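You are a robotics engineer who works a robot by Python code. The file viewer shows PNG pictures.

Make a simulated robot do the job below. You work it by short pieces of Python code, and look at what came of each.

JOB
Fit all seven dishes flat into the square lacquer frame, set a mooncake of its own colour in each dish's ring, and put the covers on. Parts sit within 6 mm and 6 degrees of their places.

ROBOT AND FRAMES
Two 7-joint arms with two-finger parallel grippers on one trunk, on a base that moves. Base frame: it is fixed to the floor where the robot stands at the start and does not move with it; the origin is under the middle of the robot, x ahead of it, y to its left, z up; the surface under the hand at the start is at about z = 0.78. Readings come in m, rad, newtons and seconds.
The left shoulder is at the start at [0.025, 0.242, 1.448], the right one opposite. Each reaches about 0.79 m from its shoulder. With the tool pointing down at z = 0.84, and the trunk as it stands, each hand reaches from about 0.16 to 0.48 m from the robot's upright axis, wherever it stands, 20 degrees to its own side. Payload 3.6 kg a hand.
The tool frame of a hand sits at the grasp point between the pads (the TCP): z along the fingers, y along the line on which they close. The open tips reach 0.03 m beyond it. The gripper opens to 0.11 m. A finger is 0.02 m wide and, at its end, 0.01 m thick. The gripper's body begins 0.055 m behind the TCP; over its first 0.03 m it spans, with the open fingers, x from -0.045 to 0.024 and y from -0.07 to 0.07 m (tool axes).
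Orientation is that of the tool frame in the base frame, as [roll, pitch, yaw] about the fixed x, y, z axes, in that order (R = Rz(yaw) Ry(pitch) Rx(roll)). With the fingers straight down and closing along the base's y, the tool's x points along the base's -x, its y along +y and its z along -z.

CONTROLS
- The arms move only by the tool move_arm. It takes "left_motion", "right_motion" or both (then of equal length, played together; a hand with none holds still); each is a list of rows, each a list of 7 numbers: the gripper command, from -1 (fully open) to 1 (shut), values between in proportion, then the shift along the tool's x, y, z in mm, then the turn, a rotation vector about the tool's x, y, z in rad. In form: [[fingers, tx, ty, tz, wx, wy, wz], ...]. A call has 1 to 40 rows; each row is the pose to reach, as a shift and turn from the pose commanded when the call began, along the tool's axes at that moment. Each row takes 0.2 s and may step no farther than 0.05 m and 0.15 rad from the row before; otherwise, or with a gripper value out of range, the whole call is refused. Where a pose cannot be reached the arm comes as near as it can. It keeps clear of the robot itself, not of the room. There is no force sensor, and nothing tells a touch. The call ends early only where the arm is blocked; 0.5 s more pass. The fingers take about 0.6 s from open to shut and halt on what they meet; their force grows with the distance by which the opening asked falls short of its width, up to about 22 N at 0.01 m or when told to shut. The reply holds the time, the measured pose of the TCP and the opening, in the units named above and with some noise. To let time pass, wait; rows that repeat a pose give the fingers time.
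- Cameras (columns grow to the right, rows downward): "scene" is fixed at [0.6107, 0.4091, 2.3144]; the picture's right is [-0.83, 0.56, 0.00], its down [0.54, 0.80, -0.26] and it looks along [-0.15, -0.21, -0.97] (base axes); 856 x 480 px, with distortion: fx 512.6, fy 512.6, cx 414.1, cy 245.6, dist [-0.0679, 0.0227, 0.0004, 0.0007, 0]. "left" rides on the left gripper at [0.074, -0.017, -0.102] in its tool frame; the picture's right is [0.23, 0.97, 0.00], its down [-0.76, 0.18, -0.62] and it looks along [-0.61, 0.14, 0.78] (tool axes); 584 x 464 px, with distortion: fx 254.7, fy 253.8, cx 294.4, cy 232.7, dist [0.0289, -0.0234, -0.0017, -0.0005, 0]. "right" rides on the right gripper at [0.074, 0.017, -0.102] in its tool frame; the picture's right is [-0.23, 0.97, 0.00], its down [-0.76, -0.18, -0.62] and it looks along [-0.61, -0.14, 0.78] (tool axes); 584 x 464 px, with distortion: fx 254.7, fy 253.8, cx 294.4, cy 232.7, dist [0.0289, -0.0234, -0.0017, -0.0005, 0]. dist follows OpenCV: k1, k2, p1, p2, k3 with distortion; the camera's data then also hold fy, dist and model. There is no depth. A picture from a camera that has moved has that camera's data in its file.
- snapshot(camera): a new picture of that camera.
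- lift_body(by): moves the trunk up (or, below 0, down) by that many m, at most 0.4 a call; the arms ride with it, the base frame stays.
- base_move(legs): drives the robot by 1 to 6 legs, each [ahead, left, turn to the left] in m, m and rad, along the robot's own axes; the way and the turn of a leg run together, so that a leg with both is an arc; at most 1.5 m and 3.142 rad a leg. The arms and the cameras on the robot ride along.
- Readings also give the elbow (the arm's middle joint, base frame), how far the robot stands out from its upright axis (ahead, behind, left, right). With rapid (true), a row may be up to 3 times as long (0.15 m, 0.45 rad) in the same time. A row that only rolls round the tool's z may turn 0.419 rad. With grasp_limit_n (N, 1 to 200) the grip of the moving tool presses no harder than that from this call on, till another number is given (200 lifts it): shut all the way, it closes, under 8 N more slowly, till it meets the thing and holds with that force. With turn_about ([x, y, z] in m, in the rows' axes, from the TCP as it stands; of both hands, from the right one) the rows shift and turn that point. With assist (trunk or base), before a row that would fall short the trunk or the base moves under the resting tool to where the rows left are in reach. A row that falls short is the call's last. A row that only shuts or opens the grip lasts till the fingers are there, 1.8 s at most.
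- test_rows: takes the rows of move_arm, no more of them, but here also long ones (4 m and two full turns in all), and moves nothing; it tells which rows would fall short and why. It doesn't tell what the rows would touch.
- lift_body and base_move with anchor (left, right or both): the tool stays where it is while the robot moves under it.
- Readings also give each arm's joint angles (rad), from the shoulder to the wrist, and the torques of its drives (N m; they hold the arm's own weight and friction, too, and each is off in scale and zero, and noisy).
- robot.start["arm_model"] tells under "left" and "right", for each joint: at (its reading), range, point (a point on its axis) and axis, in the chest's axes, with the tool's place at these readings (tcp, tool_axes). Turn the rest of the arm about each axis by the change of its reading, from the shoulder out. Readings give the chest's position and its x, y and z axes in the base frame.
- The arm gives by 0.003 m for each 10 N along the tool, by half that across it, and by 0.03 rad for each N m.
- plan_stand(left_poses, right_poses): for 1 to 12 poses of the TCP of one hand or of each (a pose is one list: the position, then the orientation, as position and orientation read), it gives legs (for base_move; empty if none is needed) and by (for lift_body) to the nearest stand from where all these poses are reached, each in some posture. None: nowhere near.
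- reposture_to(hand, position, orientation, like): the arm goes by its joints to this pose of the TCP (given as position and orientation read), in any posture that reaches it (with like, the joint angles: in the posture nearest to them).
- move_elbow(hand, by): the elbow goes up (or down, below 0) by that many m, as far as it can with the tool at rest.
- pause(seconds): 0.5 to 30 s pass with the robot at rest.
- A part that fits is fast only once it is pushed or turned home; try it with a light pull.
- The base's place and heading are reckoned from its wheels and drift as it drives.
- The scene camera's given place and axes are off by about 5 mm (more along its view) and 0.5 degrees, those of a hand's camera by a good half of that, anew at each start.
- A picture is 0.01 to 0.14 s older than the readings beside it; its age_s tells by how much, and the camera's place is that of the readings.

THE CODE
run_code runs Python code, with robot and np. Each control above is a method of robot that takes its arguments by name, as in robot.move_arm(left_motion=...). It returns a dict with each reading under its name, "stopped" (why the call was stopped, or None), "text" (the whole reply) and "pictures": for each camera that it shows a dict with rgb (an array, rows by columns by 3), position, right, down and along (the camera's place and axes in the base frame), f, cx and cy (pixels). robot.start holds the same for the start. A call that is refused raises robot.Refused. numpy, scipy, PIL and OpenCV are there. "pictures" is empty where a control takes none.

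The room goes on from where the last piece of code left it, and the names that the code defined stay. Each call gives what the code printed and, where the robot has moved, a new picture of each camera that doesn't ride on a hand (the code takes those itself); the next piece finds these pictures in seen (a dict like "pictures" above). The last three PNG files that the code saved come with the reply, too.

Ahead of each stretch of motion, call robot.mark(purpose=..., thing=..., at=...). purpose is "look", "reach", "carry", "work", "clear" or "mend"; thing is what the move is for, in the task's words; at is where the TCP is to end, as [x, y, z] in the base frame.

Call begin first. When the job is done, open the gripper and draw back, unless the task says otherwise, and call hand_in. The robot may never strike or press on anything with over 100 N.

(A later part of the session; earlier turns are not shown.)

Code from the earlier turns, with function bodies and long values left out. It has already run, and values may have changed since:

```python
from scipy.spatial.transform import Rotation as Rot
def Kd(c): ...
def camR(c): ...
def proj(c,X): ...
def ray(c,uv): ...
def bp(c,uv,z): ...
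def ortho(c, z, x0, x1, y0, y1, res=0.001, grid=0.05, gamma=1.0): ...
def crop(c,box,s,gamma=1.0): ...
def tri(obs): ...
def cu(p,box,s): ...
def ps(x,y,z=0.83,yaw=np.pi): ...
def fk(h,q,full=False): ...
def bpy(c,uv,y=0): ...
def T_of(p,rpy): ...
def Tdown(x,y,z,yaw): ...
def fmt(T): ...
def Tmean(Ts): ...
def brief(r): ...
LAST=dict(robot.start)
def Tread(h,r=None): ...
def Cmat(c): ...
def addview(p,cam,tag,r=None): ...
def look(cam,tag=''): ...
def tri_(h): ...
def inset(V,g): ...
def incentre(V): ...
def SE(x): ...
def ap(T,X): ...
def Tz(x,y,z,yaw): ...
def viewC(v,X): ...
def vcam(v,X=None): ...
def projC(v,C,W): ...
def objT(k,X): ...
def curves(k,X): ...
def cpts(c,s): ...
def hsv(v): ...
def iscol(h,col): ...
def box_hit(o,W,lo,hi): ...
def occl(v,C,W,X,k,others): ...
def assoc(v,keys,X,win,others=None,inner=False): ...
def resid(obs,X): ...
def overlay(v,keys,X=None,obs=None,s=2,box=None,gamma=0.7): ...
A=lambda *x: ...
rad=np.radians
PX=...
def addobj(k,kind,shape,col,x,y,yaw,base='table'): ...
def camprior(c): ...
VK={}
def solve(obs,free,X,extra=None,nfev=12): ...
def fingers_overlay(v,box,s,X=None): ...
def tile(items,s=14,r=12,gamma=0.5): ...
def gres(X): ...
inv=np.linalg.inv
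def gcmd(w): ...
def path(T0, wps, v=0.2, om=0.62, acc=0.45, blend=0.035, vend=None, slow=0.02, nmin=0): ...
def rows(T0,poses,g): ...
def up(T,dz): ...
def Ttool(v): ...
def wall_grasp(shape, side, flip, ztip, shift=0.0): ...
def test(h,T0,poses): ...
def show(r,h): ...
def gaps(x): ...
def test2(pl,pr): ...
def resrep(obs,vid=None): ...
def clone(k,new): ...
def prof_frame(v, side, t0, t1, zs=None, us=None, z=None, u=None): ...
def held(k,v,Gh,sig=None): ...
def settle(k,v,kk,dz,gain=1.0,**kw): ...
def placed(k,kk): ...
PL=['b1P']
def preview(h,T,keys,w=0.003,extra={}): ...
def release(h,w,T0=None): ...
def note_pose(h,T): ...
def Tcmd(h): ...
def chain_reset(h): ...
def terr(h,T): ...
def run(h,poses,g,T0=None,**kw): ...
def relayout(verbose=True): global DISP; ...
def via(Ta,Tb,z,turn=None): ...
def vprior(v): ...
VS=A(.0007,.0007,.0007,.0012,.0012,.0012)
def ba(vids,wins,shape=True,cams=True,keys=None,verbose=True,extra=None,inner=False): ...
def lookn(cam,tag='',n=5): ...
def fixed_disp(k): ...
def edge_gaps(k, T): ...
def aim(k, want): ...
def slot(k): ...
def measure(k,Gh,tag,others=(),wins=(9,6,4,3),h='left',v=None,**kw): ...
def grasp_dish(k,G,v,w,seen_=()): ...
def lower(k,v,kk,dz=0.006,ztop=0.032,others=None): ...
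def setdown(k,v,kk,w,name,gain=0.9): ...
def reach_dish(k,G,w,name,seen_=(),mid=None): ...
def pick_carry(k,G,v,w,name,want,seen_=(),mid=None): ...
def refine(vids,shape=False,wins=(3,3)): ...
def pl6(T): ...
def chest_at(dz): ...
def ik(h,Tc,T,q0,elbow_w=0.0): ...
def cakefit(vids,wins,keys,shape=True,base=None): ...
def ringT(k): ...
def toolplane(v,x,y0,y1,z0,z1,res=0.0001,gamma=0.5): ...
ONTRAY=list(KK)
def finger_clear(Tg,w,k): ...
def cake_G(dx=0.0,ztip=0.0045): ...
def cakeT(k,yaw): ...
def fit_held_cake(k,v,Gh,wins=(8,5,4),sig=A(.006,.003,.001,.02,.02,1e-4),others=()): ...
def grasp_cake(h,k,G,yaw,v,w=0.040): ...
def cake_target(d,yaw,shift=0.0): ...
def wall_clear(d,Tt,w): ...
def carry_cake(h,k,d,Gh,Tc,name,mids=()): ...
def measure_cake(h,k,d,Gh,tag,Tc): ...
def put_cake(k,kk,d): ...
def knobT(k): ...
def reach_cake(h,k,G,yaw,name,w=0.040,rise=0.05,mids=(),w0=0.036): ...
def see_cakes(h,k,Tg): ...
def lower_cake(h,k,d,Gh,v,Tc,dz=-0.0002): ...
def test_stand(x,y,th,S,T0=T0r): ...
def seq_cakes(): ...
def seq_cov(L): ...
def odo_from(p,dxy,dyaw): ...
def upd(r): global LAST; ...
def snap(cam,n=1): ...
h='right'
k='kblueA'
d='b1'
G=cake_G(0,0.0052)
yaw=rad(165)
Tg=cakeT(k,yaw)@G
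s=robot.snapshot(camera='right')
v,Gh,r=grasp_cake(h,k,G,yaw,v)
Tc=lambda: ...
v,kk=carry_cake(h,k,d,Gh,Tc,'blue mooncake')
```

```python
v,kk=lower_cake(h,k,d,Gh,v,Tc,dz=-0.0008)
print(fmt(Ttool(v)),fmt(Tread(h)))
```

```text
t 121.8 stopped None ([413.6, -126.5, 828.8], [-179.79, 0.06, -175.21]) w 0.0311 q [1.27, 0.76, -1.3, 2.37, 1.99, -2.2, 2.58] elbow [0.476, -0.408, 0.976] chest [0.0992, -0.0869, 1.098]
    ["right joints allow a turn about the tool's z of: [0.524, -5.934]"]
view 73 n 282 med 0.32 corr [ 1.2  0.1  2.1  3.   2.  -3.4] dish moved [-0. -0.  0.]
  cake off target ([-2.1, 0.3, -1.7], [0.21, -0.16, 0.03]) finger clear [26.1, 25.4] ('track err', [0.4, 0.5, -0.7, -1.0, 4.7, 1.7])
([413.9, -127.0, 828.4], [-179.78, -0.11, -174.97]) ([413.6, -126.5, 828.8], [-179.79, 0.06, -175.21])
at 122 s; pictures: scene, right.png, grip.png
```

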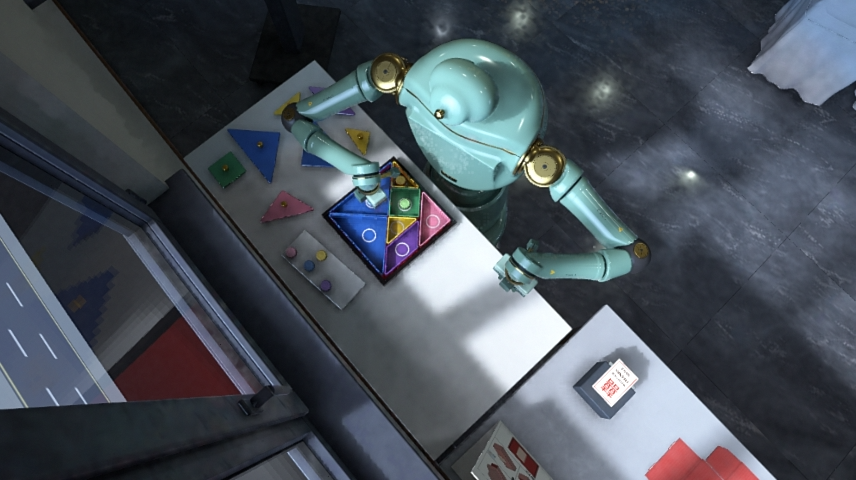

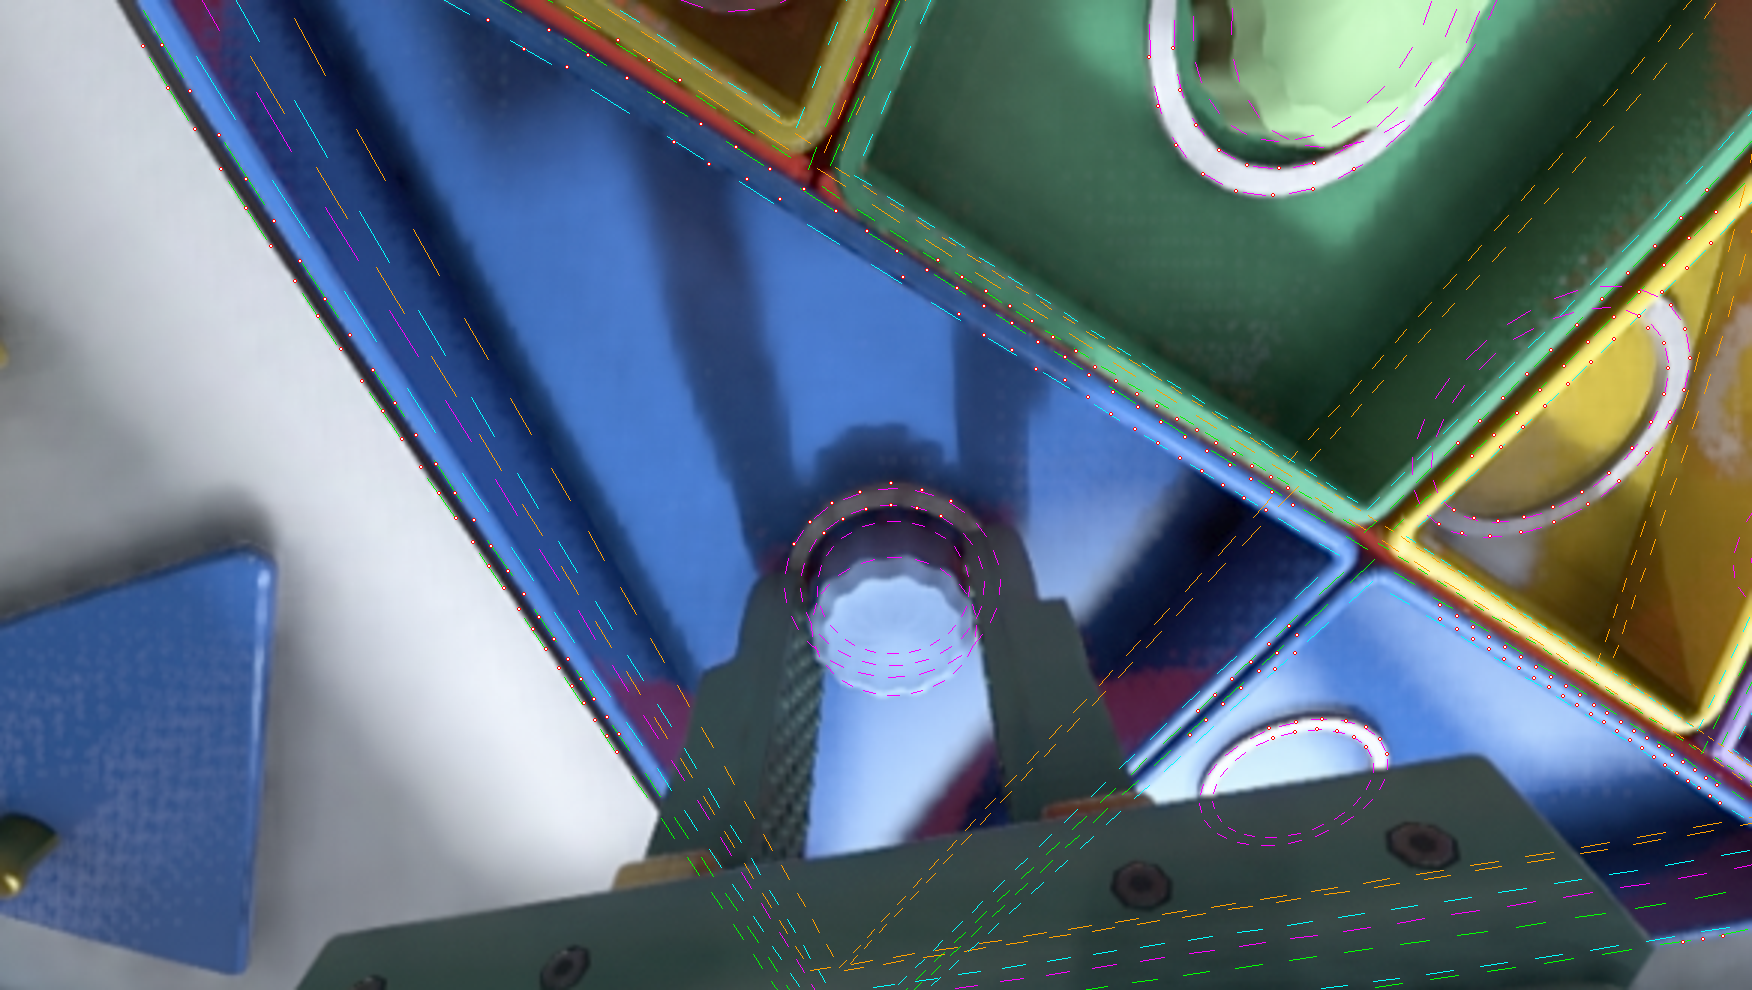

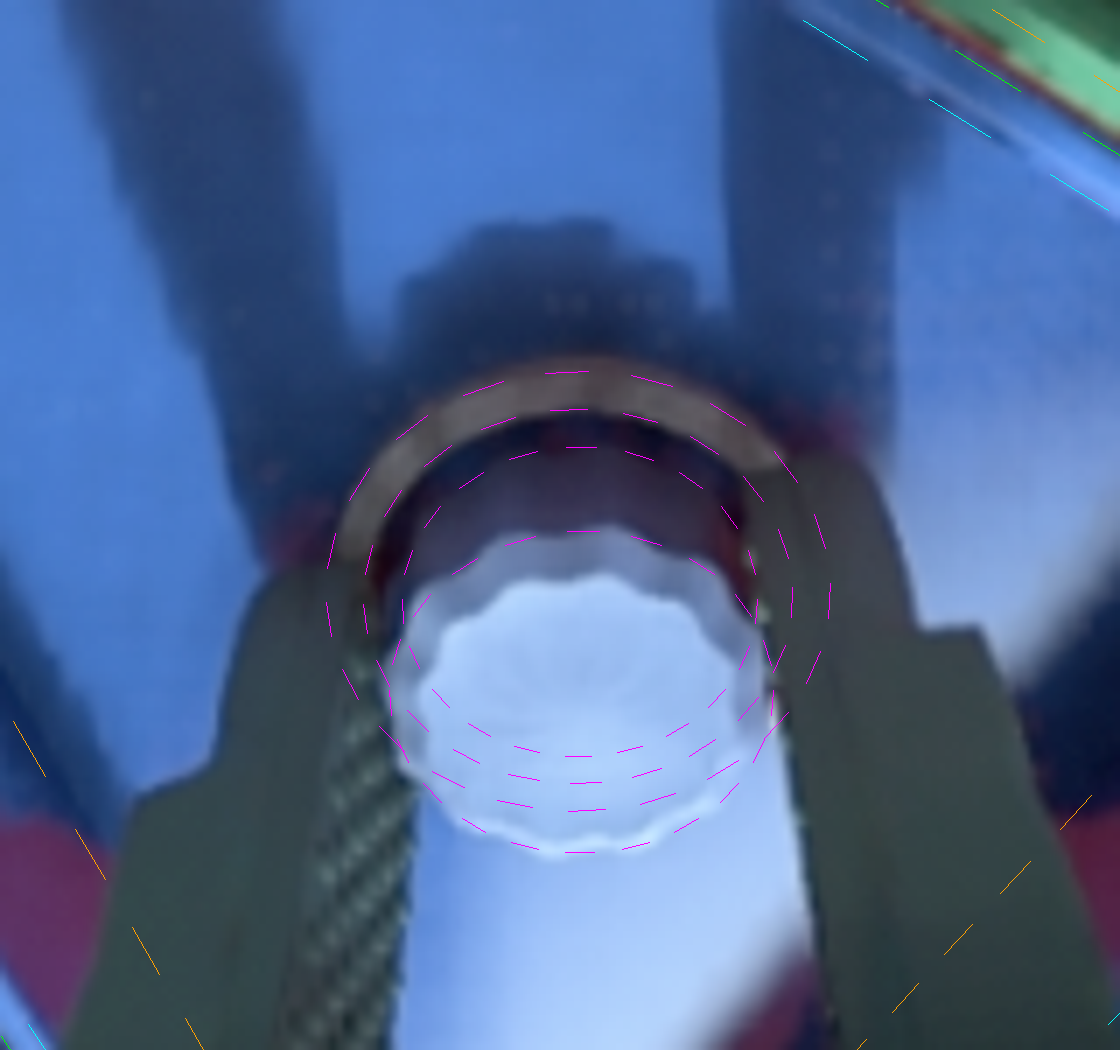

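```python
import time
def lookn(cam,tag='',n=5):
    time.sleep(0.3)
    v=addview(snap(cam,n),cam,tag)
    if cam!='scene': PX['view%d'%v['id']]=vprior(v); v['inner']=True
    return v
def mixT(Ta,Tb,f):
    T=Ta.copy(); T[:3,3]=Ta[:3,3]*(1-f)+Tb[:3,3]*f; T[:3,:3]=Rot.from_rotvec(f*Rot.from_matrix(Tb[:3,:3]@Ta[:3,:3].T).as_rotvec()).as_matrix()@Ta[:3,:3]; return T
def Tstart(h,v,f=0.5): return mixT(Ttool(v),Tcmd(h),f)
def lower_cake(h,k,d,Gh,v,Tc,dz=-0.0008):
    T0=Tstart(h,v); Tp=up(Tc(),dz)@Gh; h0=T0[2,3]-Tp[2,3]
    pl=path(T0,[up(Tp,h0-0.004),Tp],v=0.05,blend=0.002,vend=0.025,slow=0.005)
    r=run(h,pl,1,T0); return measure_cake(h,k,d,Gh,'down '+d,Tc)
def grasp_cake(h,k,G,yaw,v,w=0.040):
    T0=Tstart(h,v,0.4); Tg=cakeT(k,yaw)@G
    pl=path(T0,[up(Tg,0.018),Tg],v=0.07,blend=0.004,vend=0.04)
    r=run(h,pl+[Tg],[gcmd(w)]*len(pl)+[1],T0,grasp_limit_n=8)
    v=lookn(h,'grip '+k); ONTRAY.remove(k)
    if len(ONTRAY)>=2:
        for win in (6,4):
            obs=assoc(v,ONTRAY,PX,win,others=ONTRAY+[k])
            if obs: solve([dict(o,w=0.5) for o in obs],{'view%d'%v['id']:(vprior(v),VS)},PX,nfev=3)
    note_pose(h,Ttool(v)); Tt=Ttool(v)
    Gh=G.copy(); Gh[2,3]=Tt[2,3]-objT(k,PX)[2,3]
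    kk,obs=fit_held_cake(k,v,Gh,sig=A(.006,.003,.0005,.005,.005,1e-4)); Gh=inv(objT(kk,PX))@Tt
    print(v['id'],fmt(Tt),fmt(Tg),'Gh',fmt(Gh),'n',sum(len(o['s']) for o in obs),terr(h,Tt)); overlay(v,[kk]+ONTRAY,obs=obs,s=4,box=(120,80,460,300)).save('grip.png'); return v,Gh,r
def let_go(h,k,kk,d,name,w=0.040):
    robot.mark(purpose='clear',thing=name,at=up(Tread(h),0.05)[:3,3].tolist())
    r=release(h,w); put_cake(k,kk,d)
    v=lookn(h,'released '+k); VK[v['id']]=['F']+PL
    overlay(v,[k,d+'P'],s=7,box=(215,110,375,260)).save('rel.png'); return v
v=let_go(h,k,kk,d,'blue mooncake')
k='kpink'; d='pk'; yaw=rad(180)
G=Tdown(0,0,0.0057,0)@T_of([0,0,0],[0,rad(-3),0])@T_of([0,0,-0.03],[0,0,0]); print(fmt(G),fmt(cakeT(k,yaw)@G), (cakeT(k,yaw)@G)[:3,2])
v=reach_cake(h,k,G,yaw,'pink mooncake',w0=0.040); print(LAST['stands out'])
```

```text
t 122.3 stopped None ([413.9, -126.4, 828.8], [-179.85, 0.06, -175.21]) w 0.0394 q [1.27, 0.76, -1.3, 2.37, 1.99, -2.2, 2.58] elbow [0.476, -0.408, 0.976] chest [0.0994, -0.0868, 1.0979]
    ["right joints allow a turn about the tool's z of: [0.524, -5.934]"]
([1.6, 0.0, 35.7], [180.0, 3.0, 0.0]) ([706.6, -128.3, 824.3], [180.0, 3.0, 180.0]) [ 5.23359562e-02  1.15887540e-16 -9.98629535e-01]
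11 every row is in reach
t 125.0 stopped None ([706.4, -125.6, 849.0], [-179.97, 3.09, -179.91]) w 0.0402 q [1.37, 0.52, -0.94, 1.23, 1.8, -2.2, 1.67] elbow [0.501, -0.333, 0.989] chest [0.0994, -0.0867, 1.0982]
    ["right joints allow a turn about the tool's z of: [1.396, -4.712]"]
75 ([706.5, -126.5, 849.5], [-179.88, 3.06, 179.82]) ([706.6, -128.3, 824.3], [180.0, 3.0, 180.0]) {'kpink': ([0.3, -0.4], 24), 'kblueB': ([-1.3, -0.8], 34), 'kyelA': ([-0.7, -0.6], 23), 'kpurple': ([-0.6, -1.4], 6)}
[0.68, 0.296, 0.615, 0.456]
at 125 s; pictures: scene, rel.png, right.png
```

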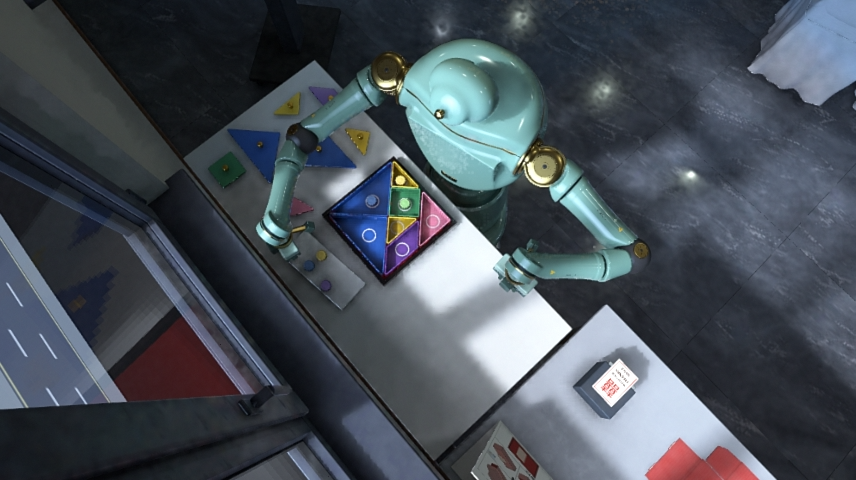

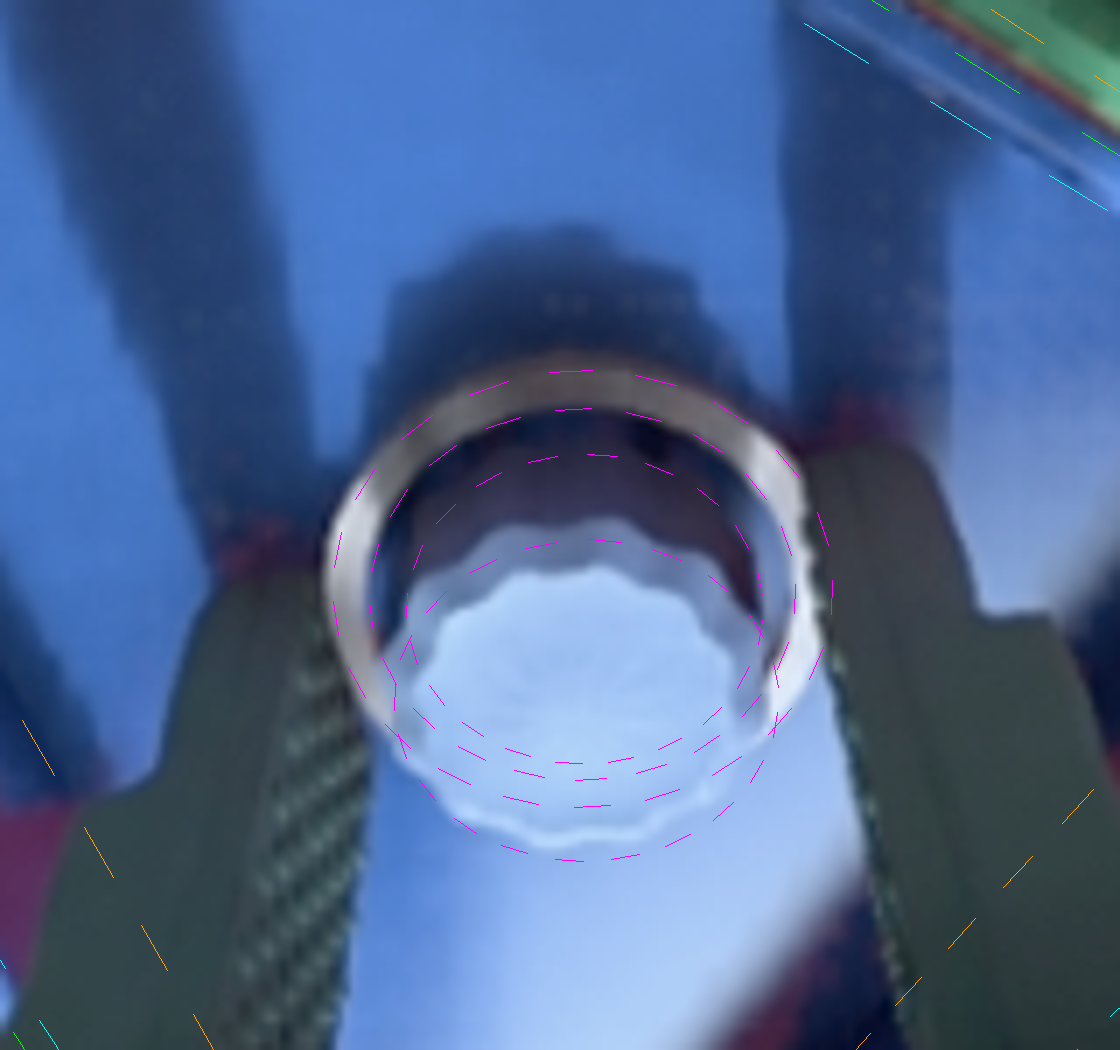

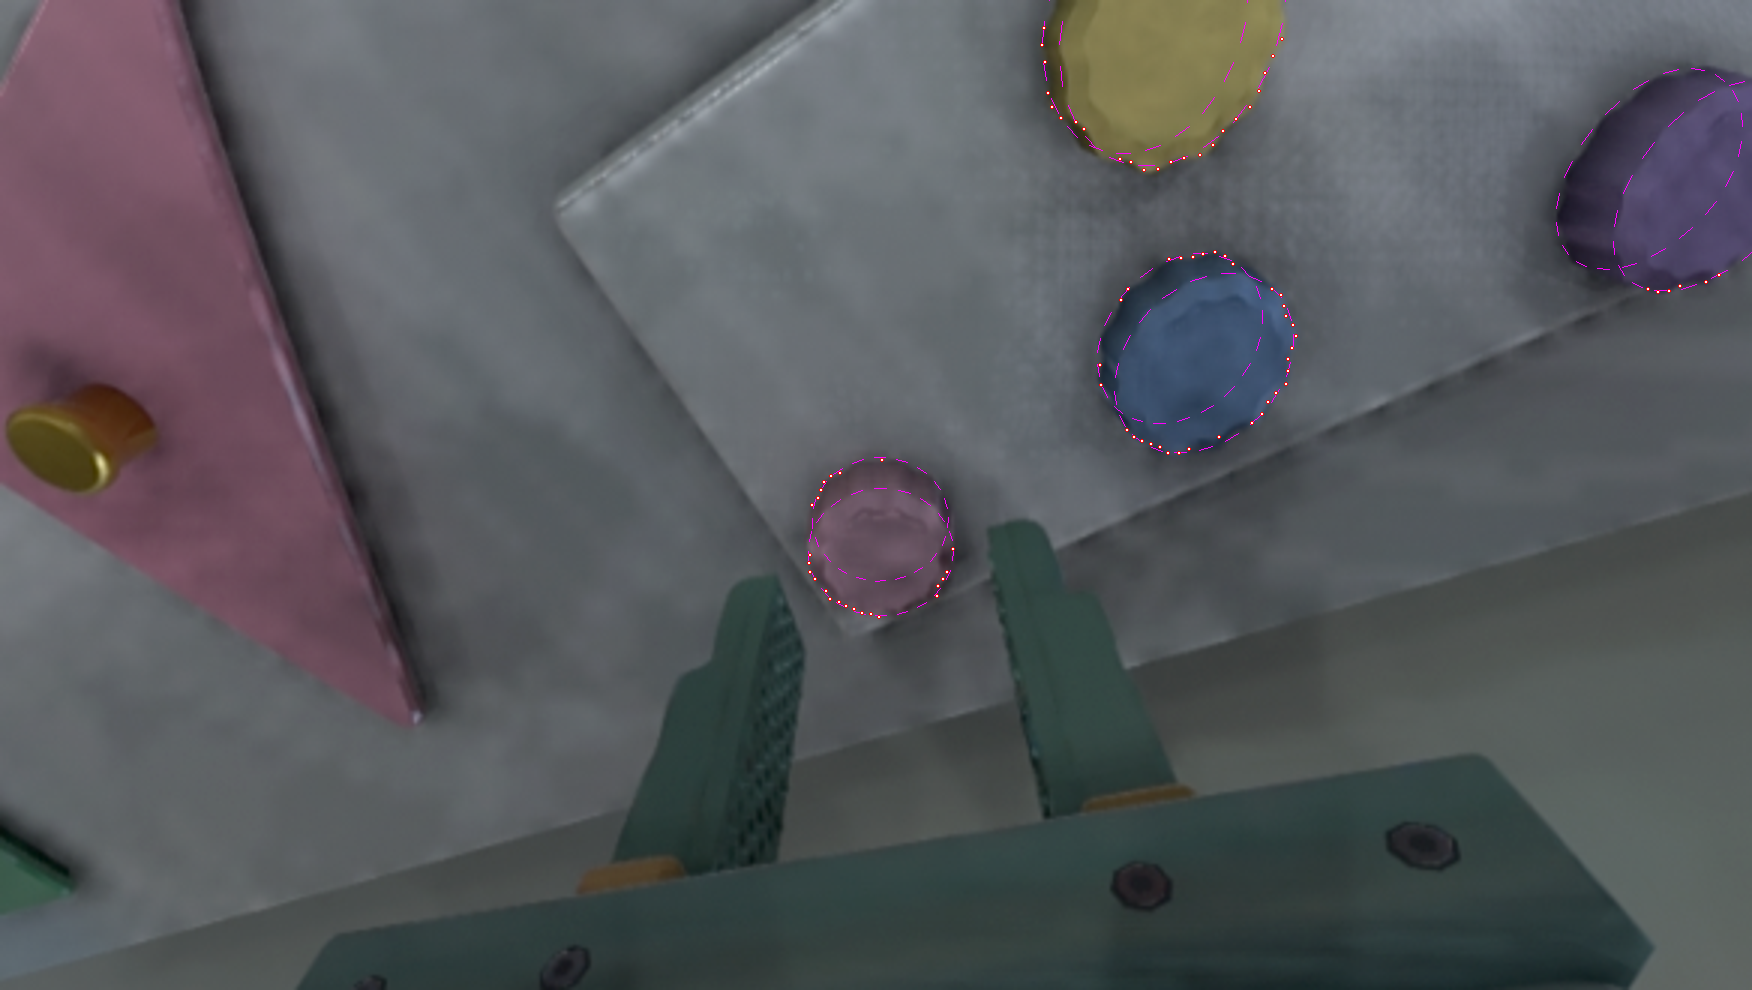

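```python
v,Gh,r=grasp_cake(h,k,G,yaw,v)
T0=Tcmd(h)
for y_ in (145,165,180,205):
    Tp=cake_target(d,rad(y_),0)@Gh; print(y_,wall_clear(d,Tp,0.038),test(h,T0,[up(T0,.06),up(Tp,.056),Tp])[:150])
```

```text
t 127.6 stopped None ([707.3, -129.5, 824.6], [179.85, 2.64, -179.91]) w 0.0303 q [1.32, 0.52, -0.93, 1.21, 1.74, -2.13, 1.61] elbow [0.496, -0.335, 0.977] chest [0.0993, -0.0869, 1.0982]
    ["right joints allow a turn about the tool's z of: [1.396, -4.538]"]
76 ([705.9, -130.0, 824.3], [179.92, 2.66, 179.86]) ([706.9, -128.7, 824.3], [180.0, 3.0, 180.0]) Gh ([2.4, -0.3, 35.7], [180.0, 3.02, -0.0]) n 10 ('track err', [-1.0, -0.4, -0.3, 0.2, 4.6, -4.3])
145 [5.7, 7.1] every row is in reach
165 [3.8, 13.3] every row is in reach
180 [4.8, 10.7] every row is in reach
205 [4.7, 5.8] right hand would fall short: row 2, 3 (row 2: the arm would meet the robot's body; short by 0.034 m and 0.035 rad; the last pose is in reach with the
at 128 s; pictures: scene, grip.png
```

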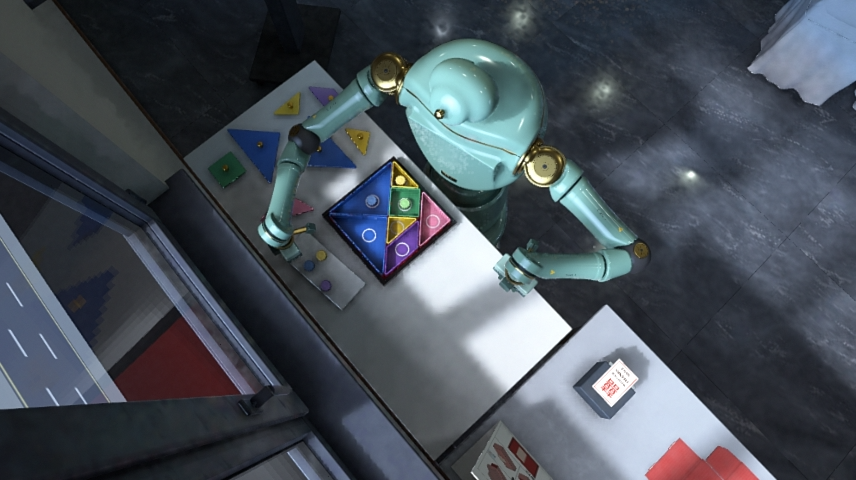

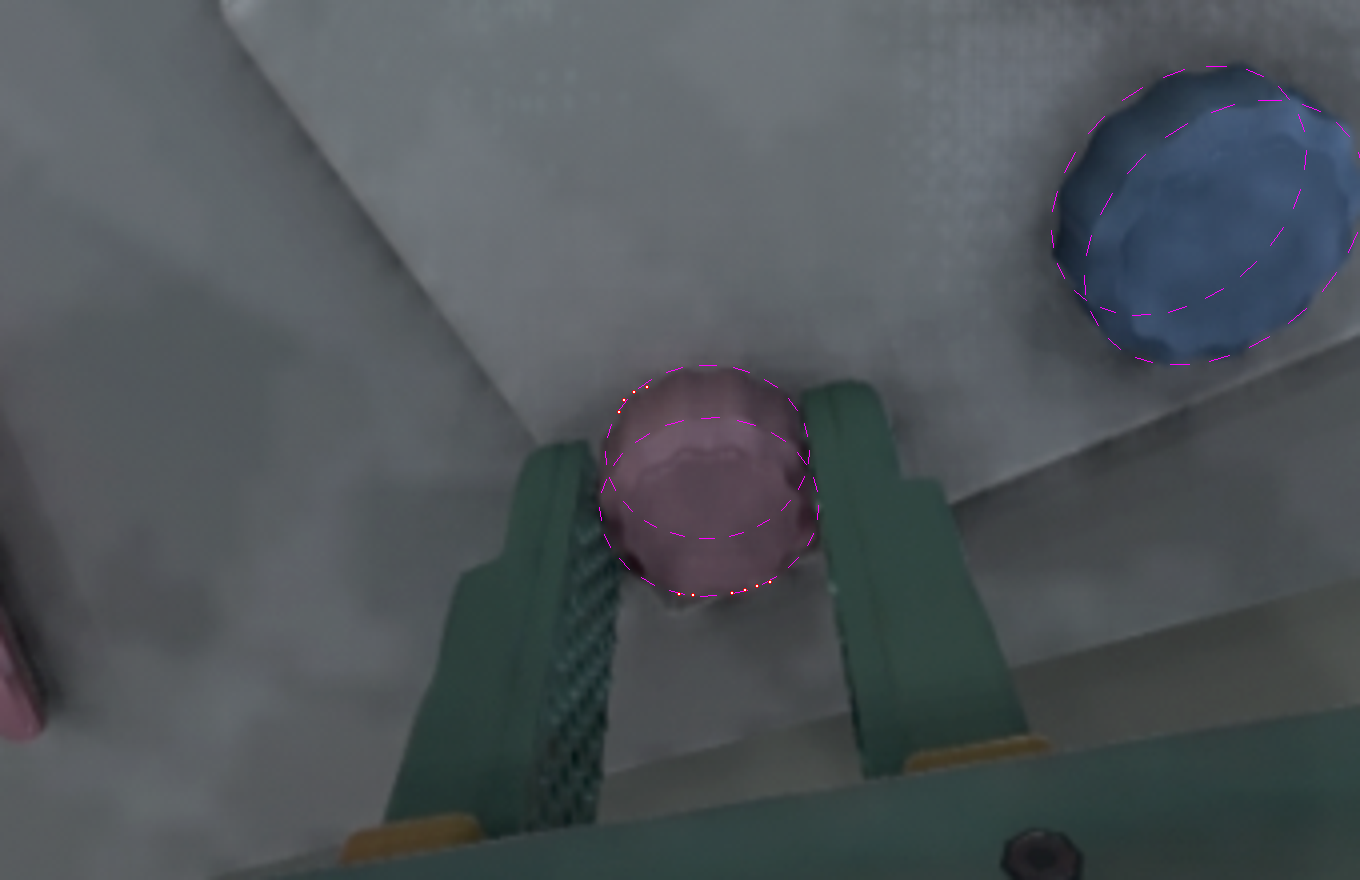

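```python
Tc=lambda: cake_target(d,rad(148),0)
v,kk=carry_cake(h,k,d,Gh,Tc,'pink mooncake')
print(fmt(Ttool(v)),fmt(Tread(h)))
k2,o2=fit_held_cake(k,v,Gh); print('Gh refit',fmt(inv(objT(k2,PX))@Ttool(v)),sum(len(o['s']) for o in o2))
```

```text
planned finger clearance [7.7, 9.9] [6.0, 8.5]
every row is in reach
t 131.2 stopped None ([292.7, 35.0, 863.9], [179.97, 3.15, 148.0]) w 0.0303 q [2.57, -0.3, -2.16, 2.08, 2.28, -0.77, 3.01] elbow [0.372, -0.117, 1.283] chest [0.1009, -0.0862, 1.0979]
    ["right joints allow a turn about the tool's z of: [0.175, -0.698]"]
view 77 n 269 med 0.27 corr [ 1.9 -0.4  0.1  1.2  1.   0.2] dish moved [-0.1 -0.   0.1]
  cake off target ([0.5, -0.4, 33.1], [-0.03, -0.01, -0.07]) finger clear [7.6, 10.1] ('track err', [-0.3, 0.6, -0.6, 0.8, 0.3, -1.4])
([292.2, 36.7, 864.1], [179.96, 3.01, 147.92]) ([292.7, 35.0, 863.9], [179.97, 3.15, 148.0])
Gh refit ([7.3, 1.5, 35.5], [-180.0, 3.19, 0.0]) 9
at 131 s; pictures: scene, right.png, grip.png
```

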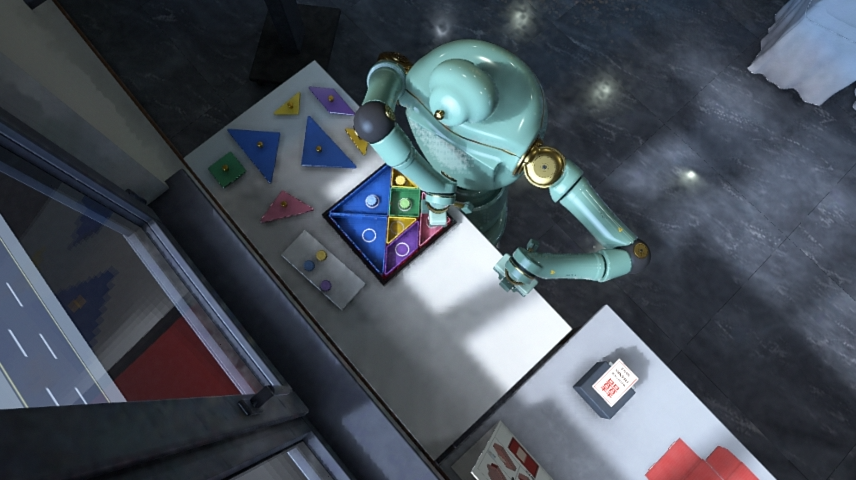

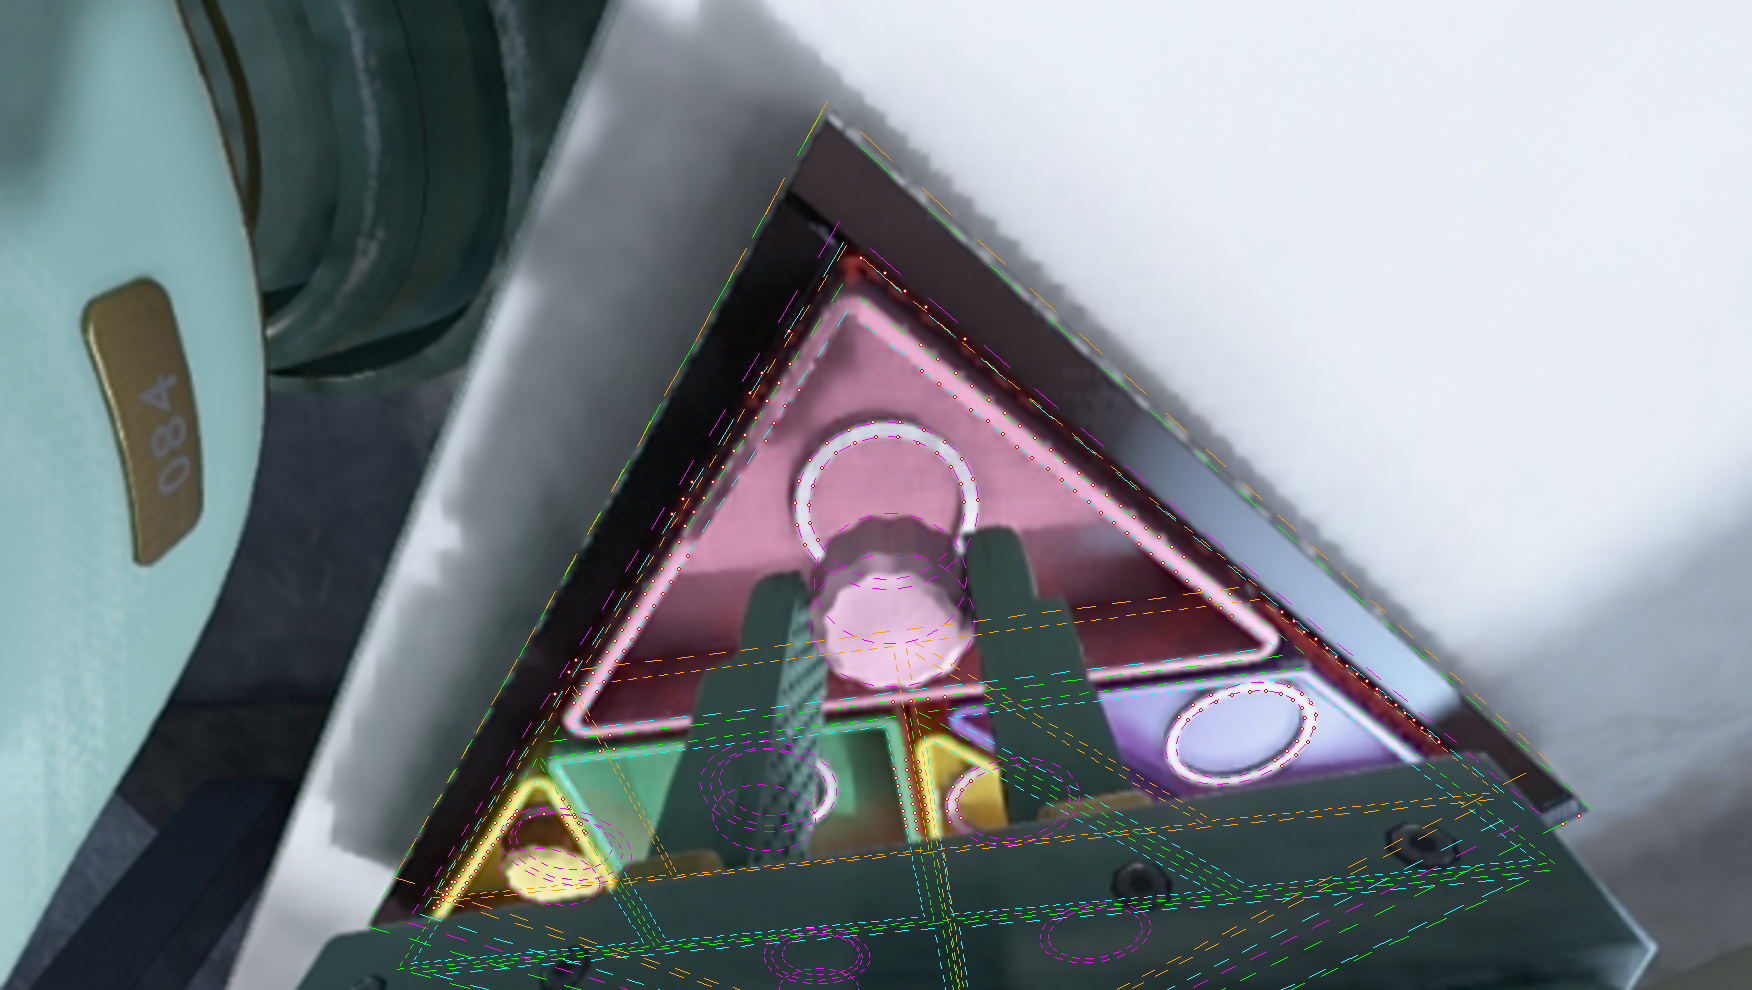

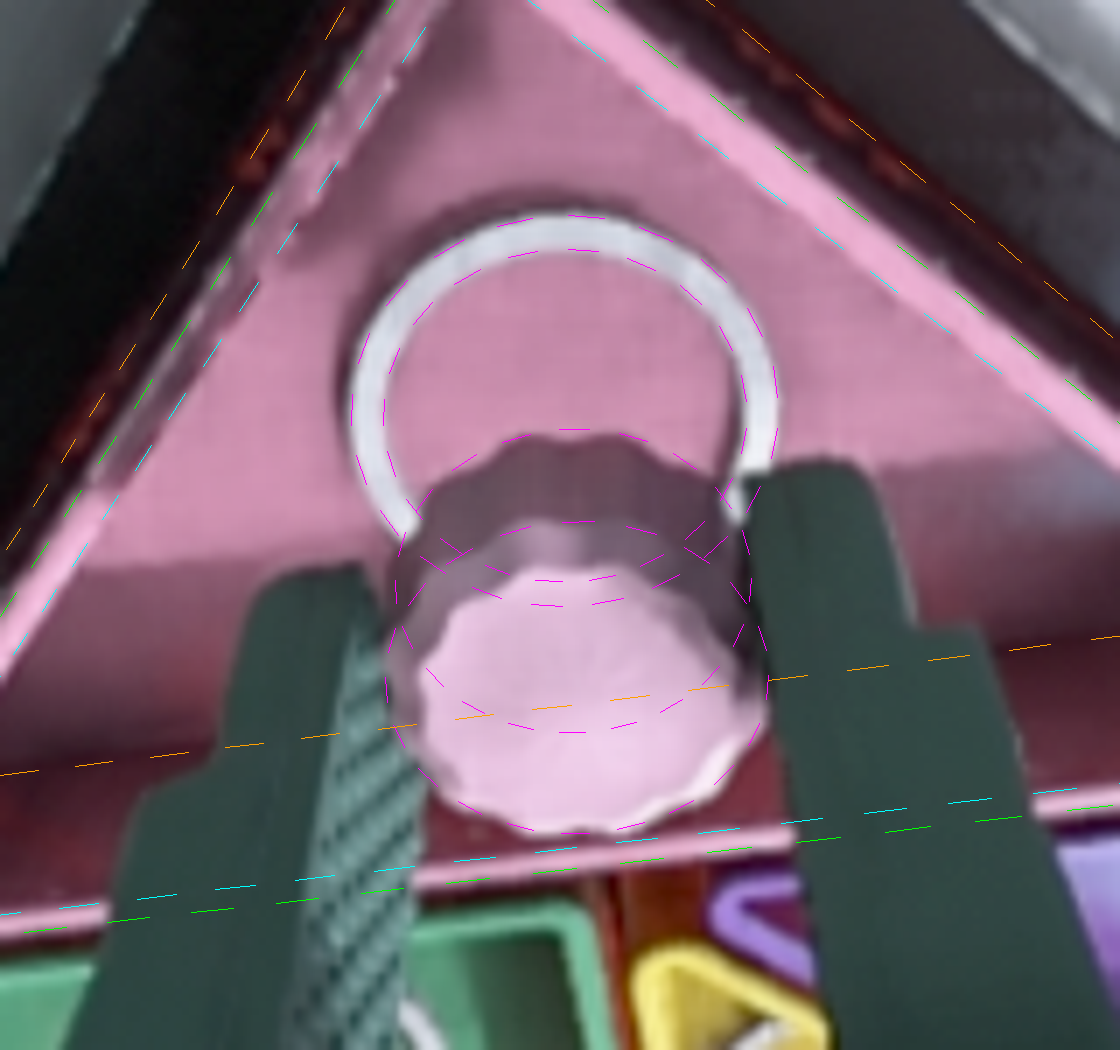

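```python
T0=Tcmd(h); Tp=up(Tc(),-0.001)@Gh; tt=test(h,T0,[up(Tp,0.02),up(Tp,0.01),Tp]); print(tt); assert 'every' in tt
v,kk=lower_cake(h,k,d,Gh,v,Tc,dz=-0.0012)
print(fmt(Ttool(v)),fmt(Tread(h)))
```

```text
every row is in reach
t 132.6 stopped None ([291.1, 35.3, 831.0], [-179.97, 3.15, 148.06]) w 0.0303 q [2.55, -0.4, -2.25, 2.06, 2.21, -0.63, 3.01] elbow [0.357, -0.094, 1.268] chest [0.1025, -0.0861, 1.098]
    ["right joints allow a turn about the tool's z of: [0.0, -0.698]"]
view 78 n 128 med 0.44 corr [ 0.8 -0.9  0.1 -2.2  5.6 -3.7] dish moved [ 0.  -0.   0.1]
  cake off target ([-0.1, 0.4, -1.9], [-0.1, 0.14, 0.32]) finger clear [8.5, 10.1] ('track err', [-0.2, -0.0, -1.0, 0.7, -2.8, 4.4])
([292.2, 35.7, 829.1], [179.89, 3.16, 148.31]) ([291.1, 35.3, 831.0], [-179.97, 3.15, 148.06])
at 133 s; pictures: scene, right.png, grip.png
```

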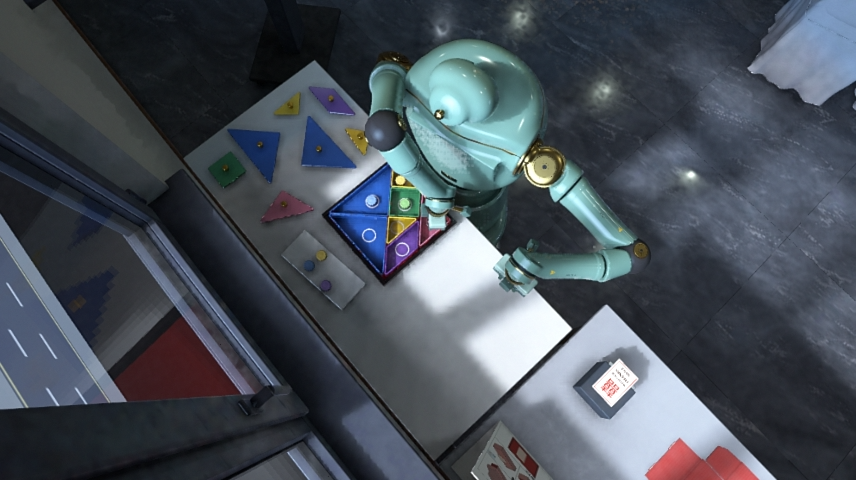

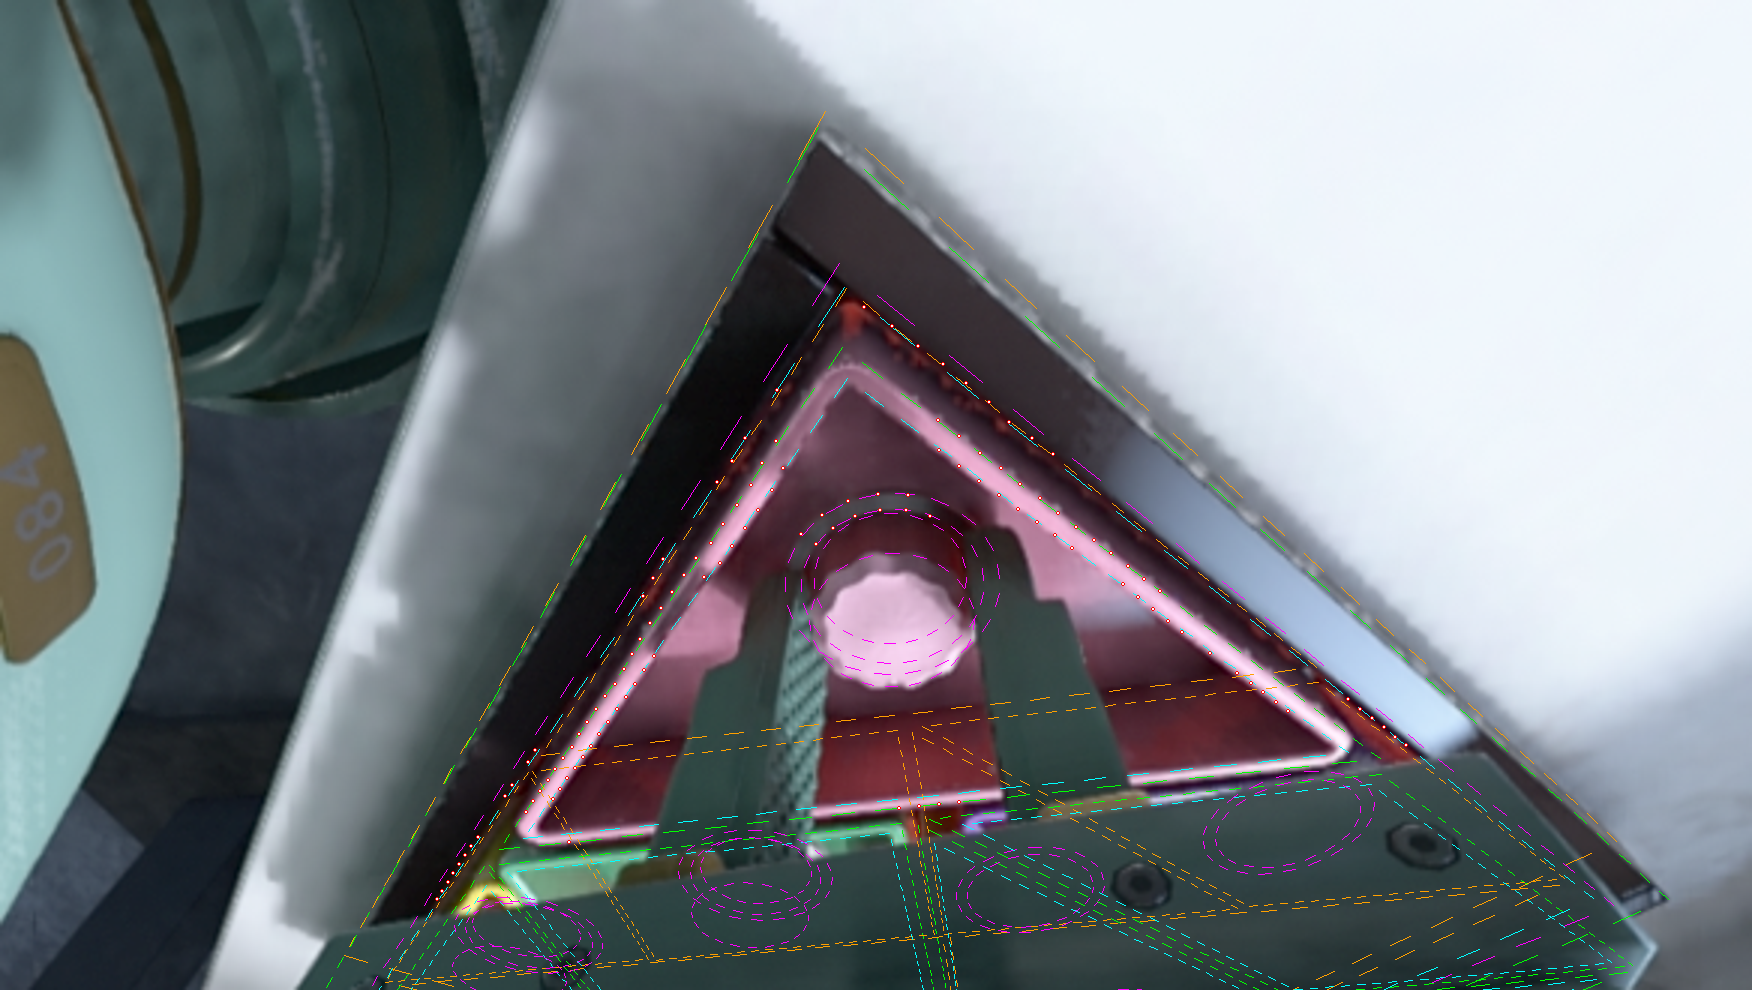

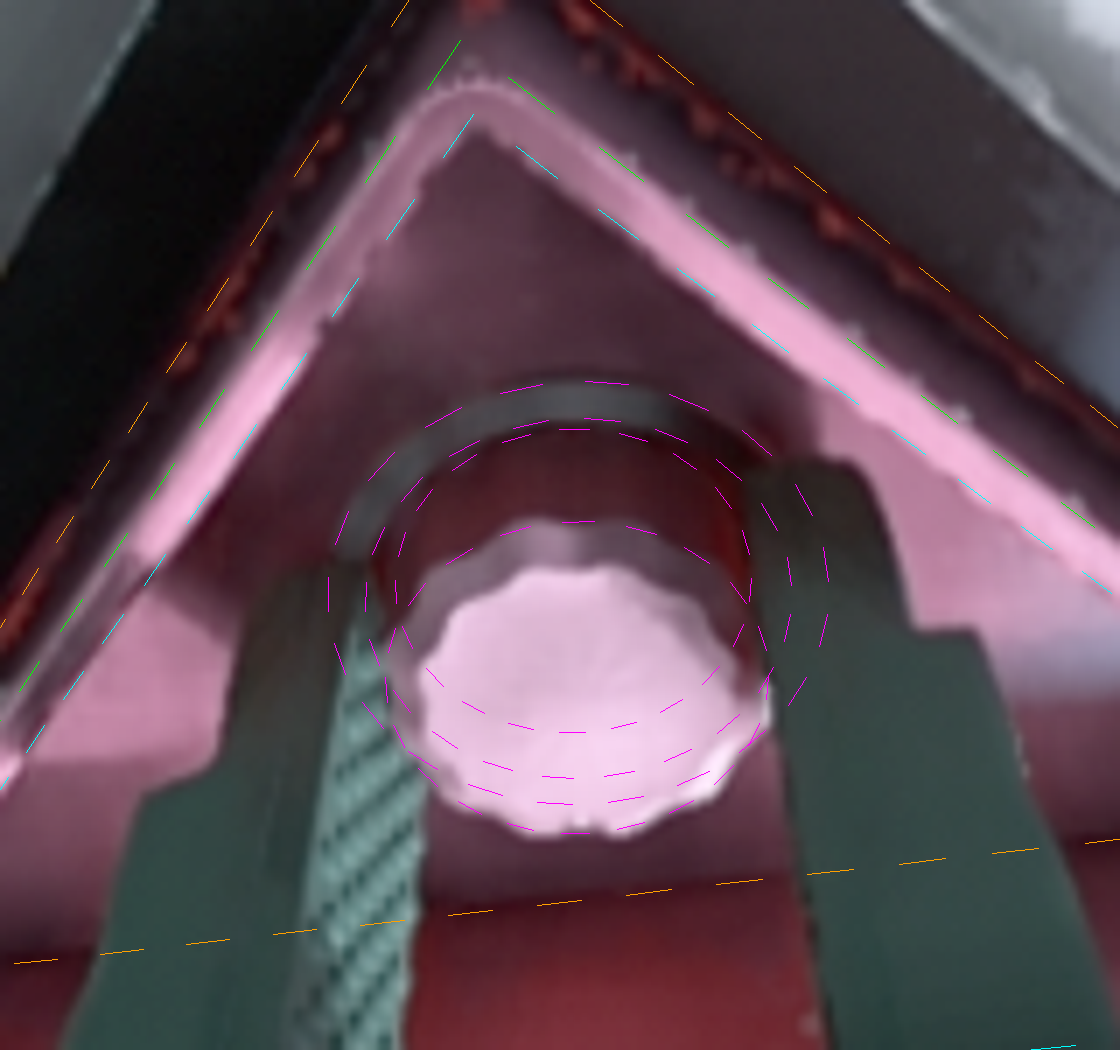

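```python
v=let_go(h,k,kk,d,'pink mooncake',w=0.038)
k='kblueB'; d='b2'; yaw=rad(190); G=cake_G(0,0.0055); print(finger_clear(cakeT(k,yaw)@G,0.042,k))
v=reach_cake(h,k,G,yaw,'blue mooncake',w=0.042,w0=0.038)
```

```text
t 133.2 stopped None ([291.6, 35.7, 830.5], [-179.97, 3.15, 148.06]) w 0.038 q [2.54, -0.4, -2.25, 2.06, 2.21, -0.63, 3.01] elbow [0.358, -0.092, 1.266] chest [0.1026, -0.0861, 1.098]
    ["right joints allow a turn about the tool's z of: [0.0, -0.698]"]
0.027228254497554685
13 every row is in reach
t 136.8 stopped None ([684.4, -62.4, 851.4], [179.97, -0.11, -170.11]) w 0.0417 q [1.97, 0.4, -2.08, 1.14, 2.33, -1.47, 1.28] elbow [0.515, -0.285, 1.127] chest [0.1014, -0.0866, 1.0998]
    ["right joints allow a turn about the tool's z of: [1.92, -4.538]"]
80 ([684.0, -64.0, 852.2], [-179.99, -0.09, -170.24]) ([685.1, -62.8, 824.1], [-180.0, 0.0, -170.0]) {'kblueB': ([0.7, 0.3], 44), 'kyelA': ([0.3, 0.4], 43), 'kpurple': ([0.7, 1.0], 26)}
at 137 s; pictures: scene, rel.png, right.png
```

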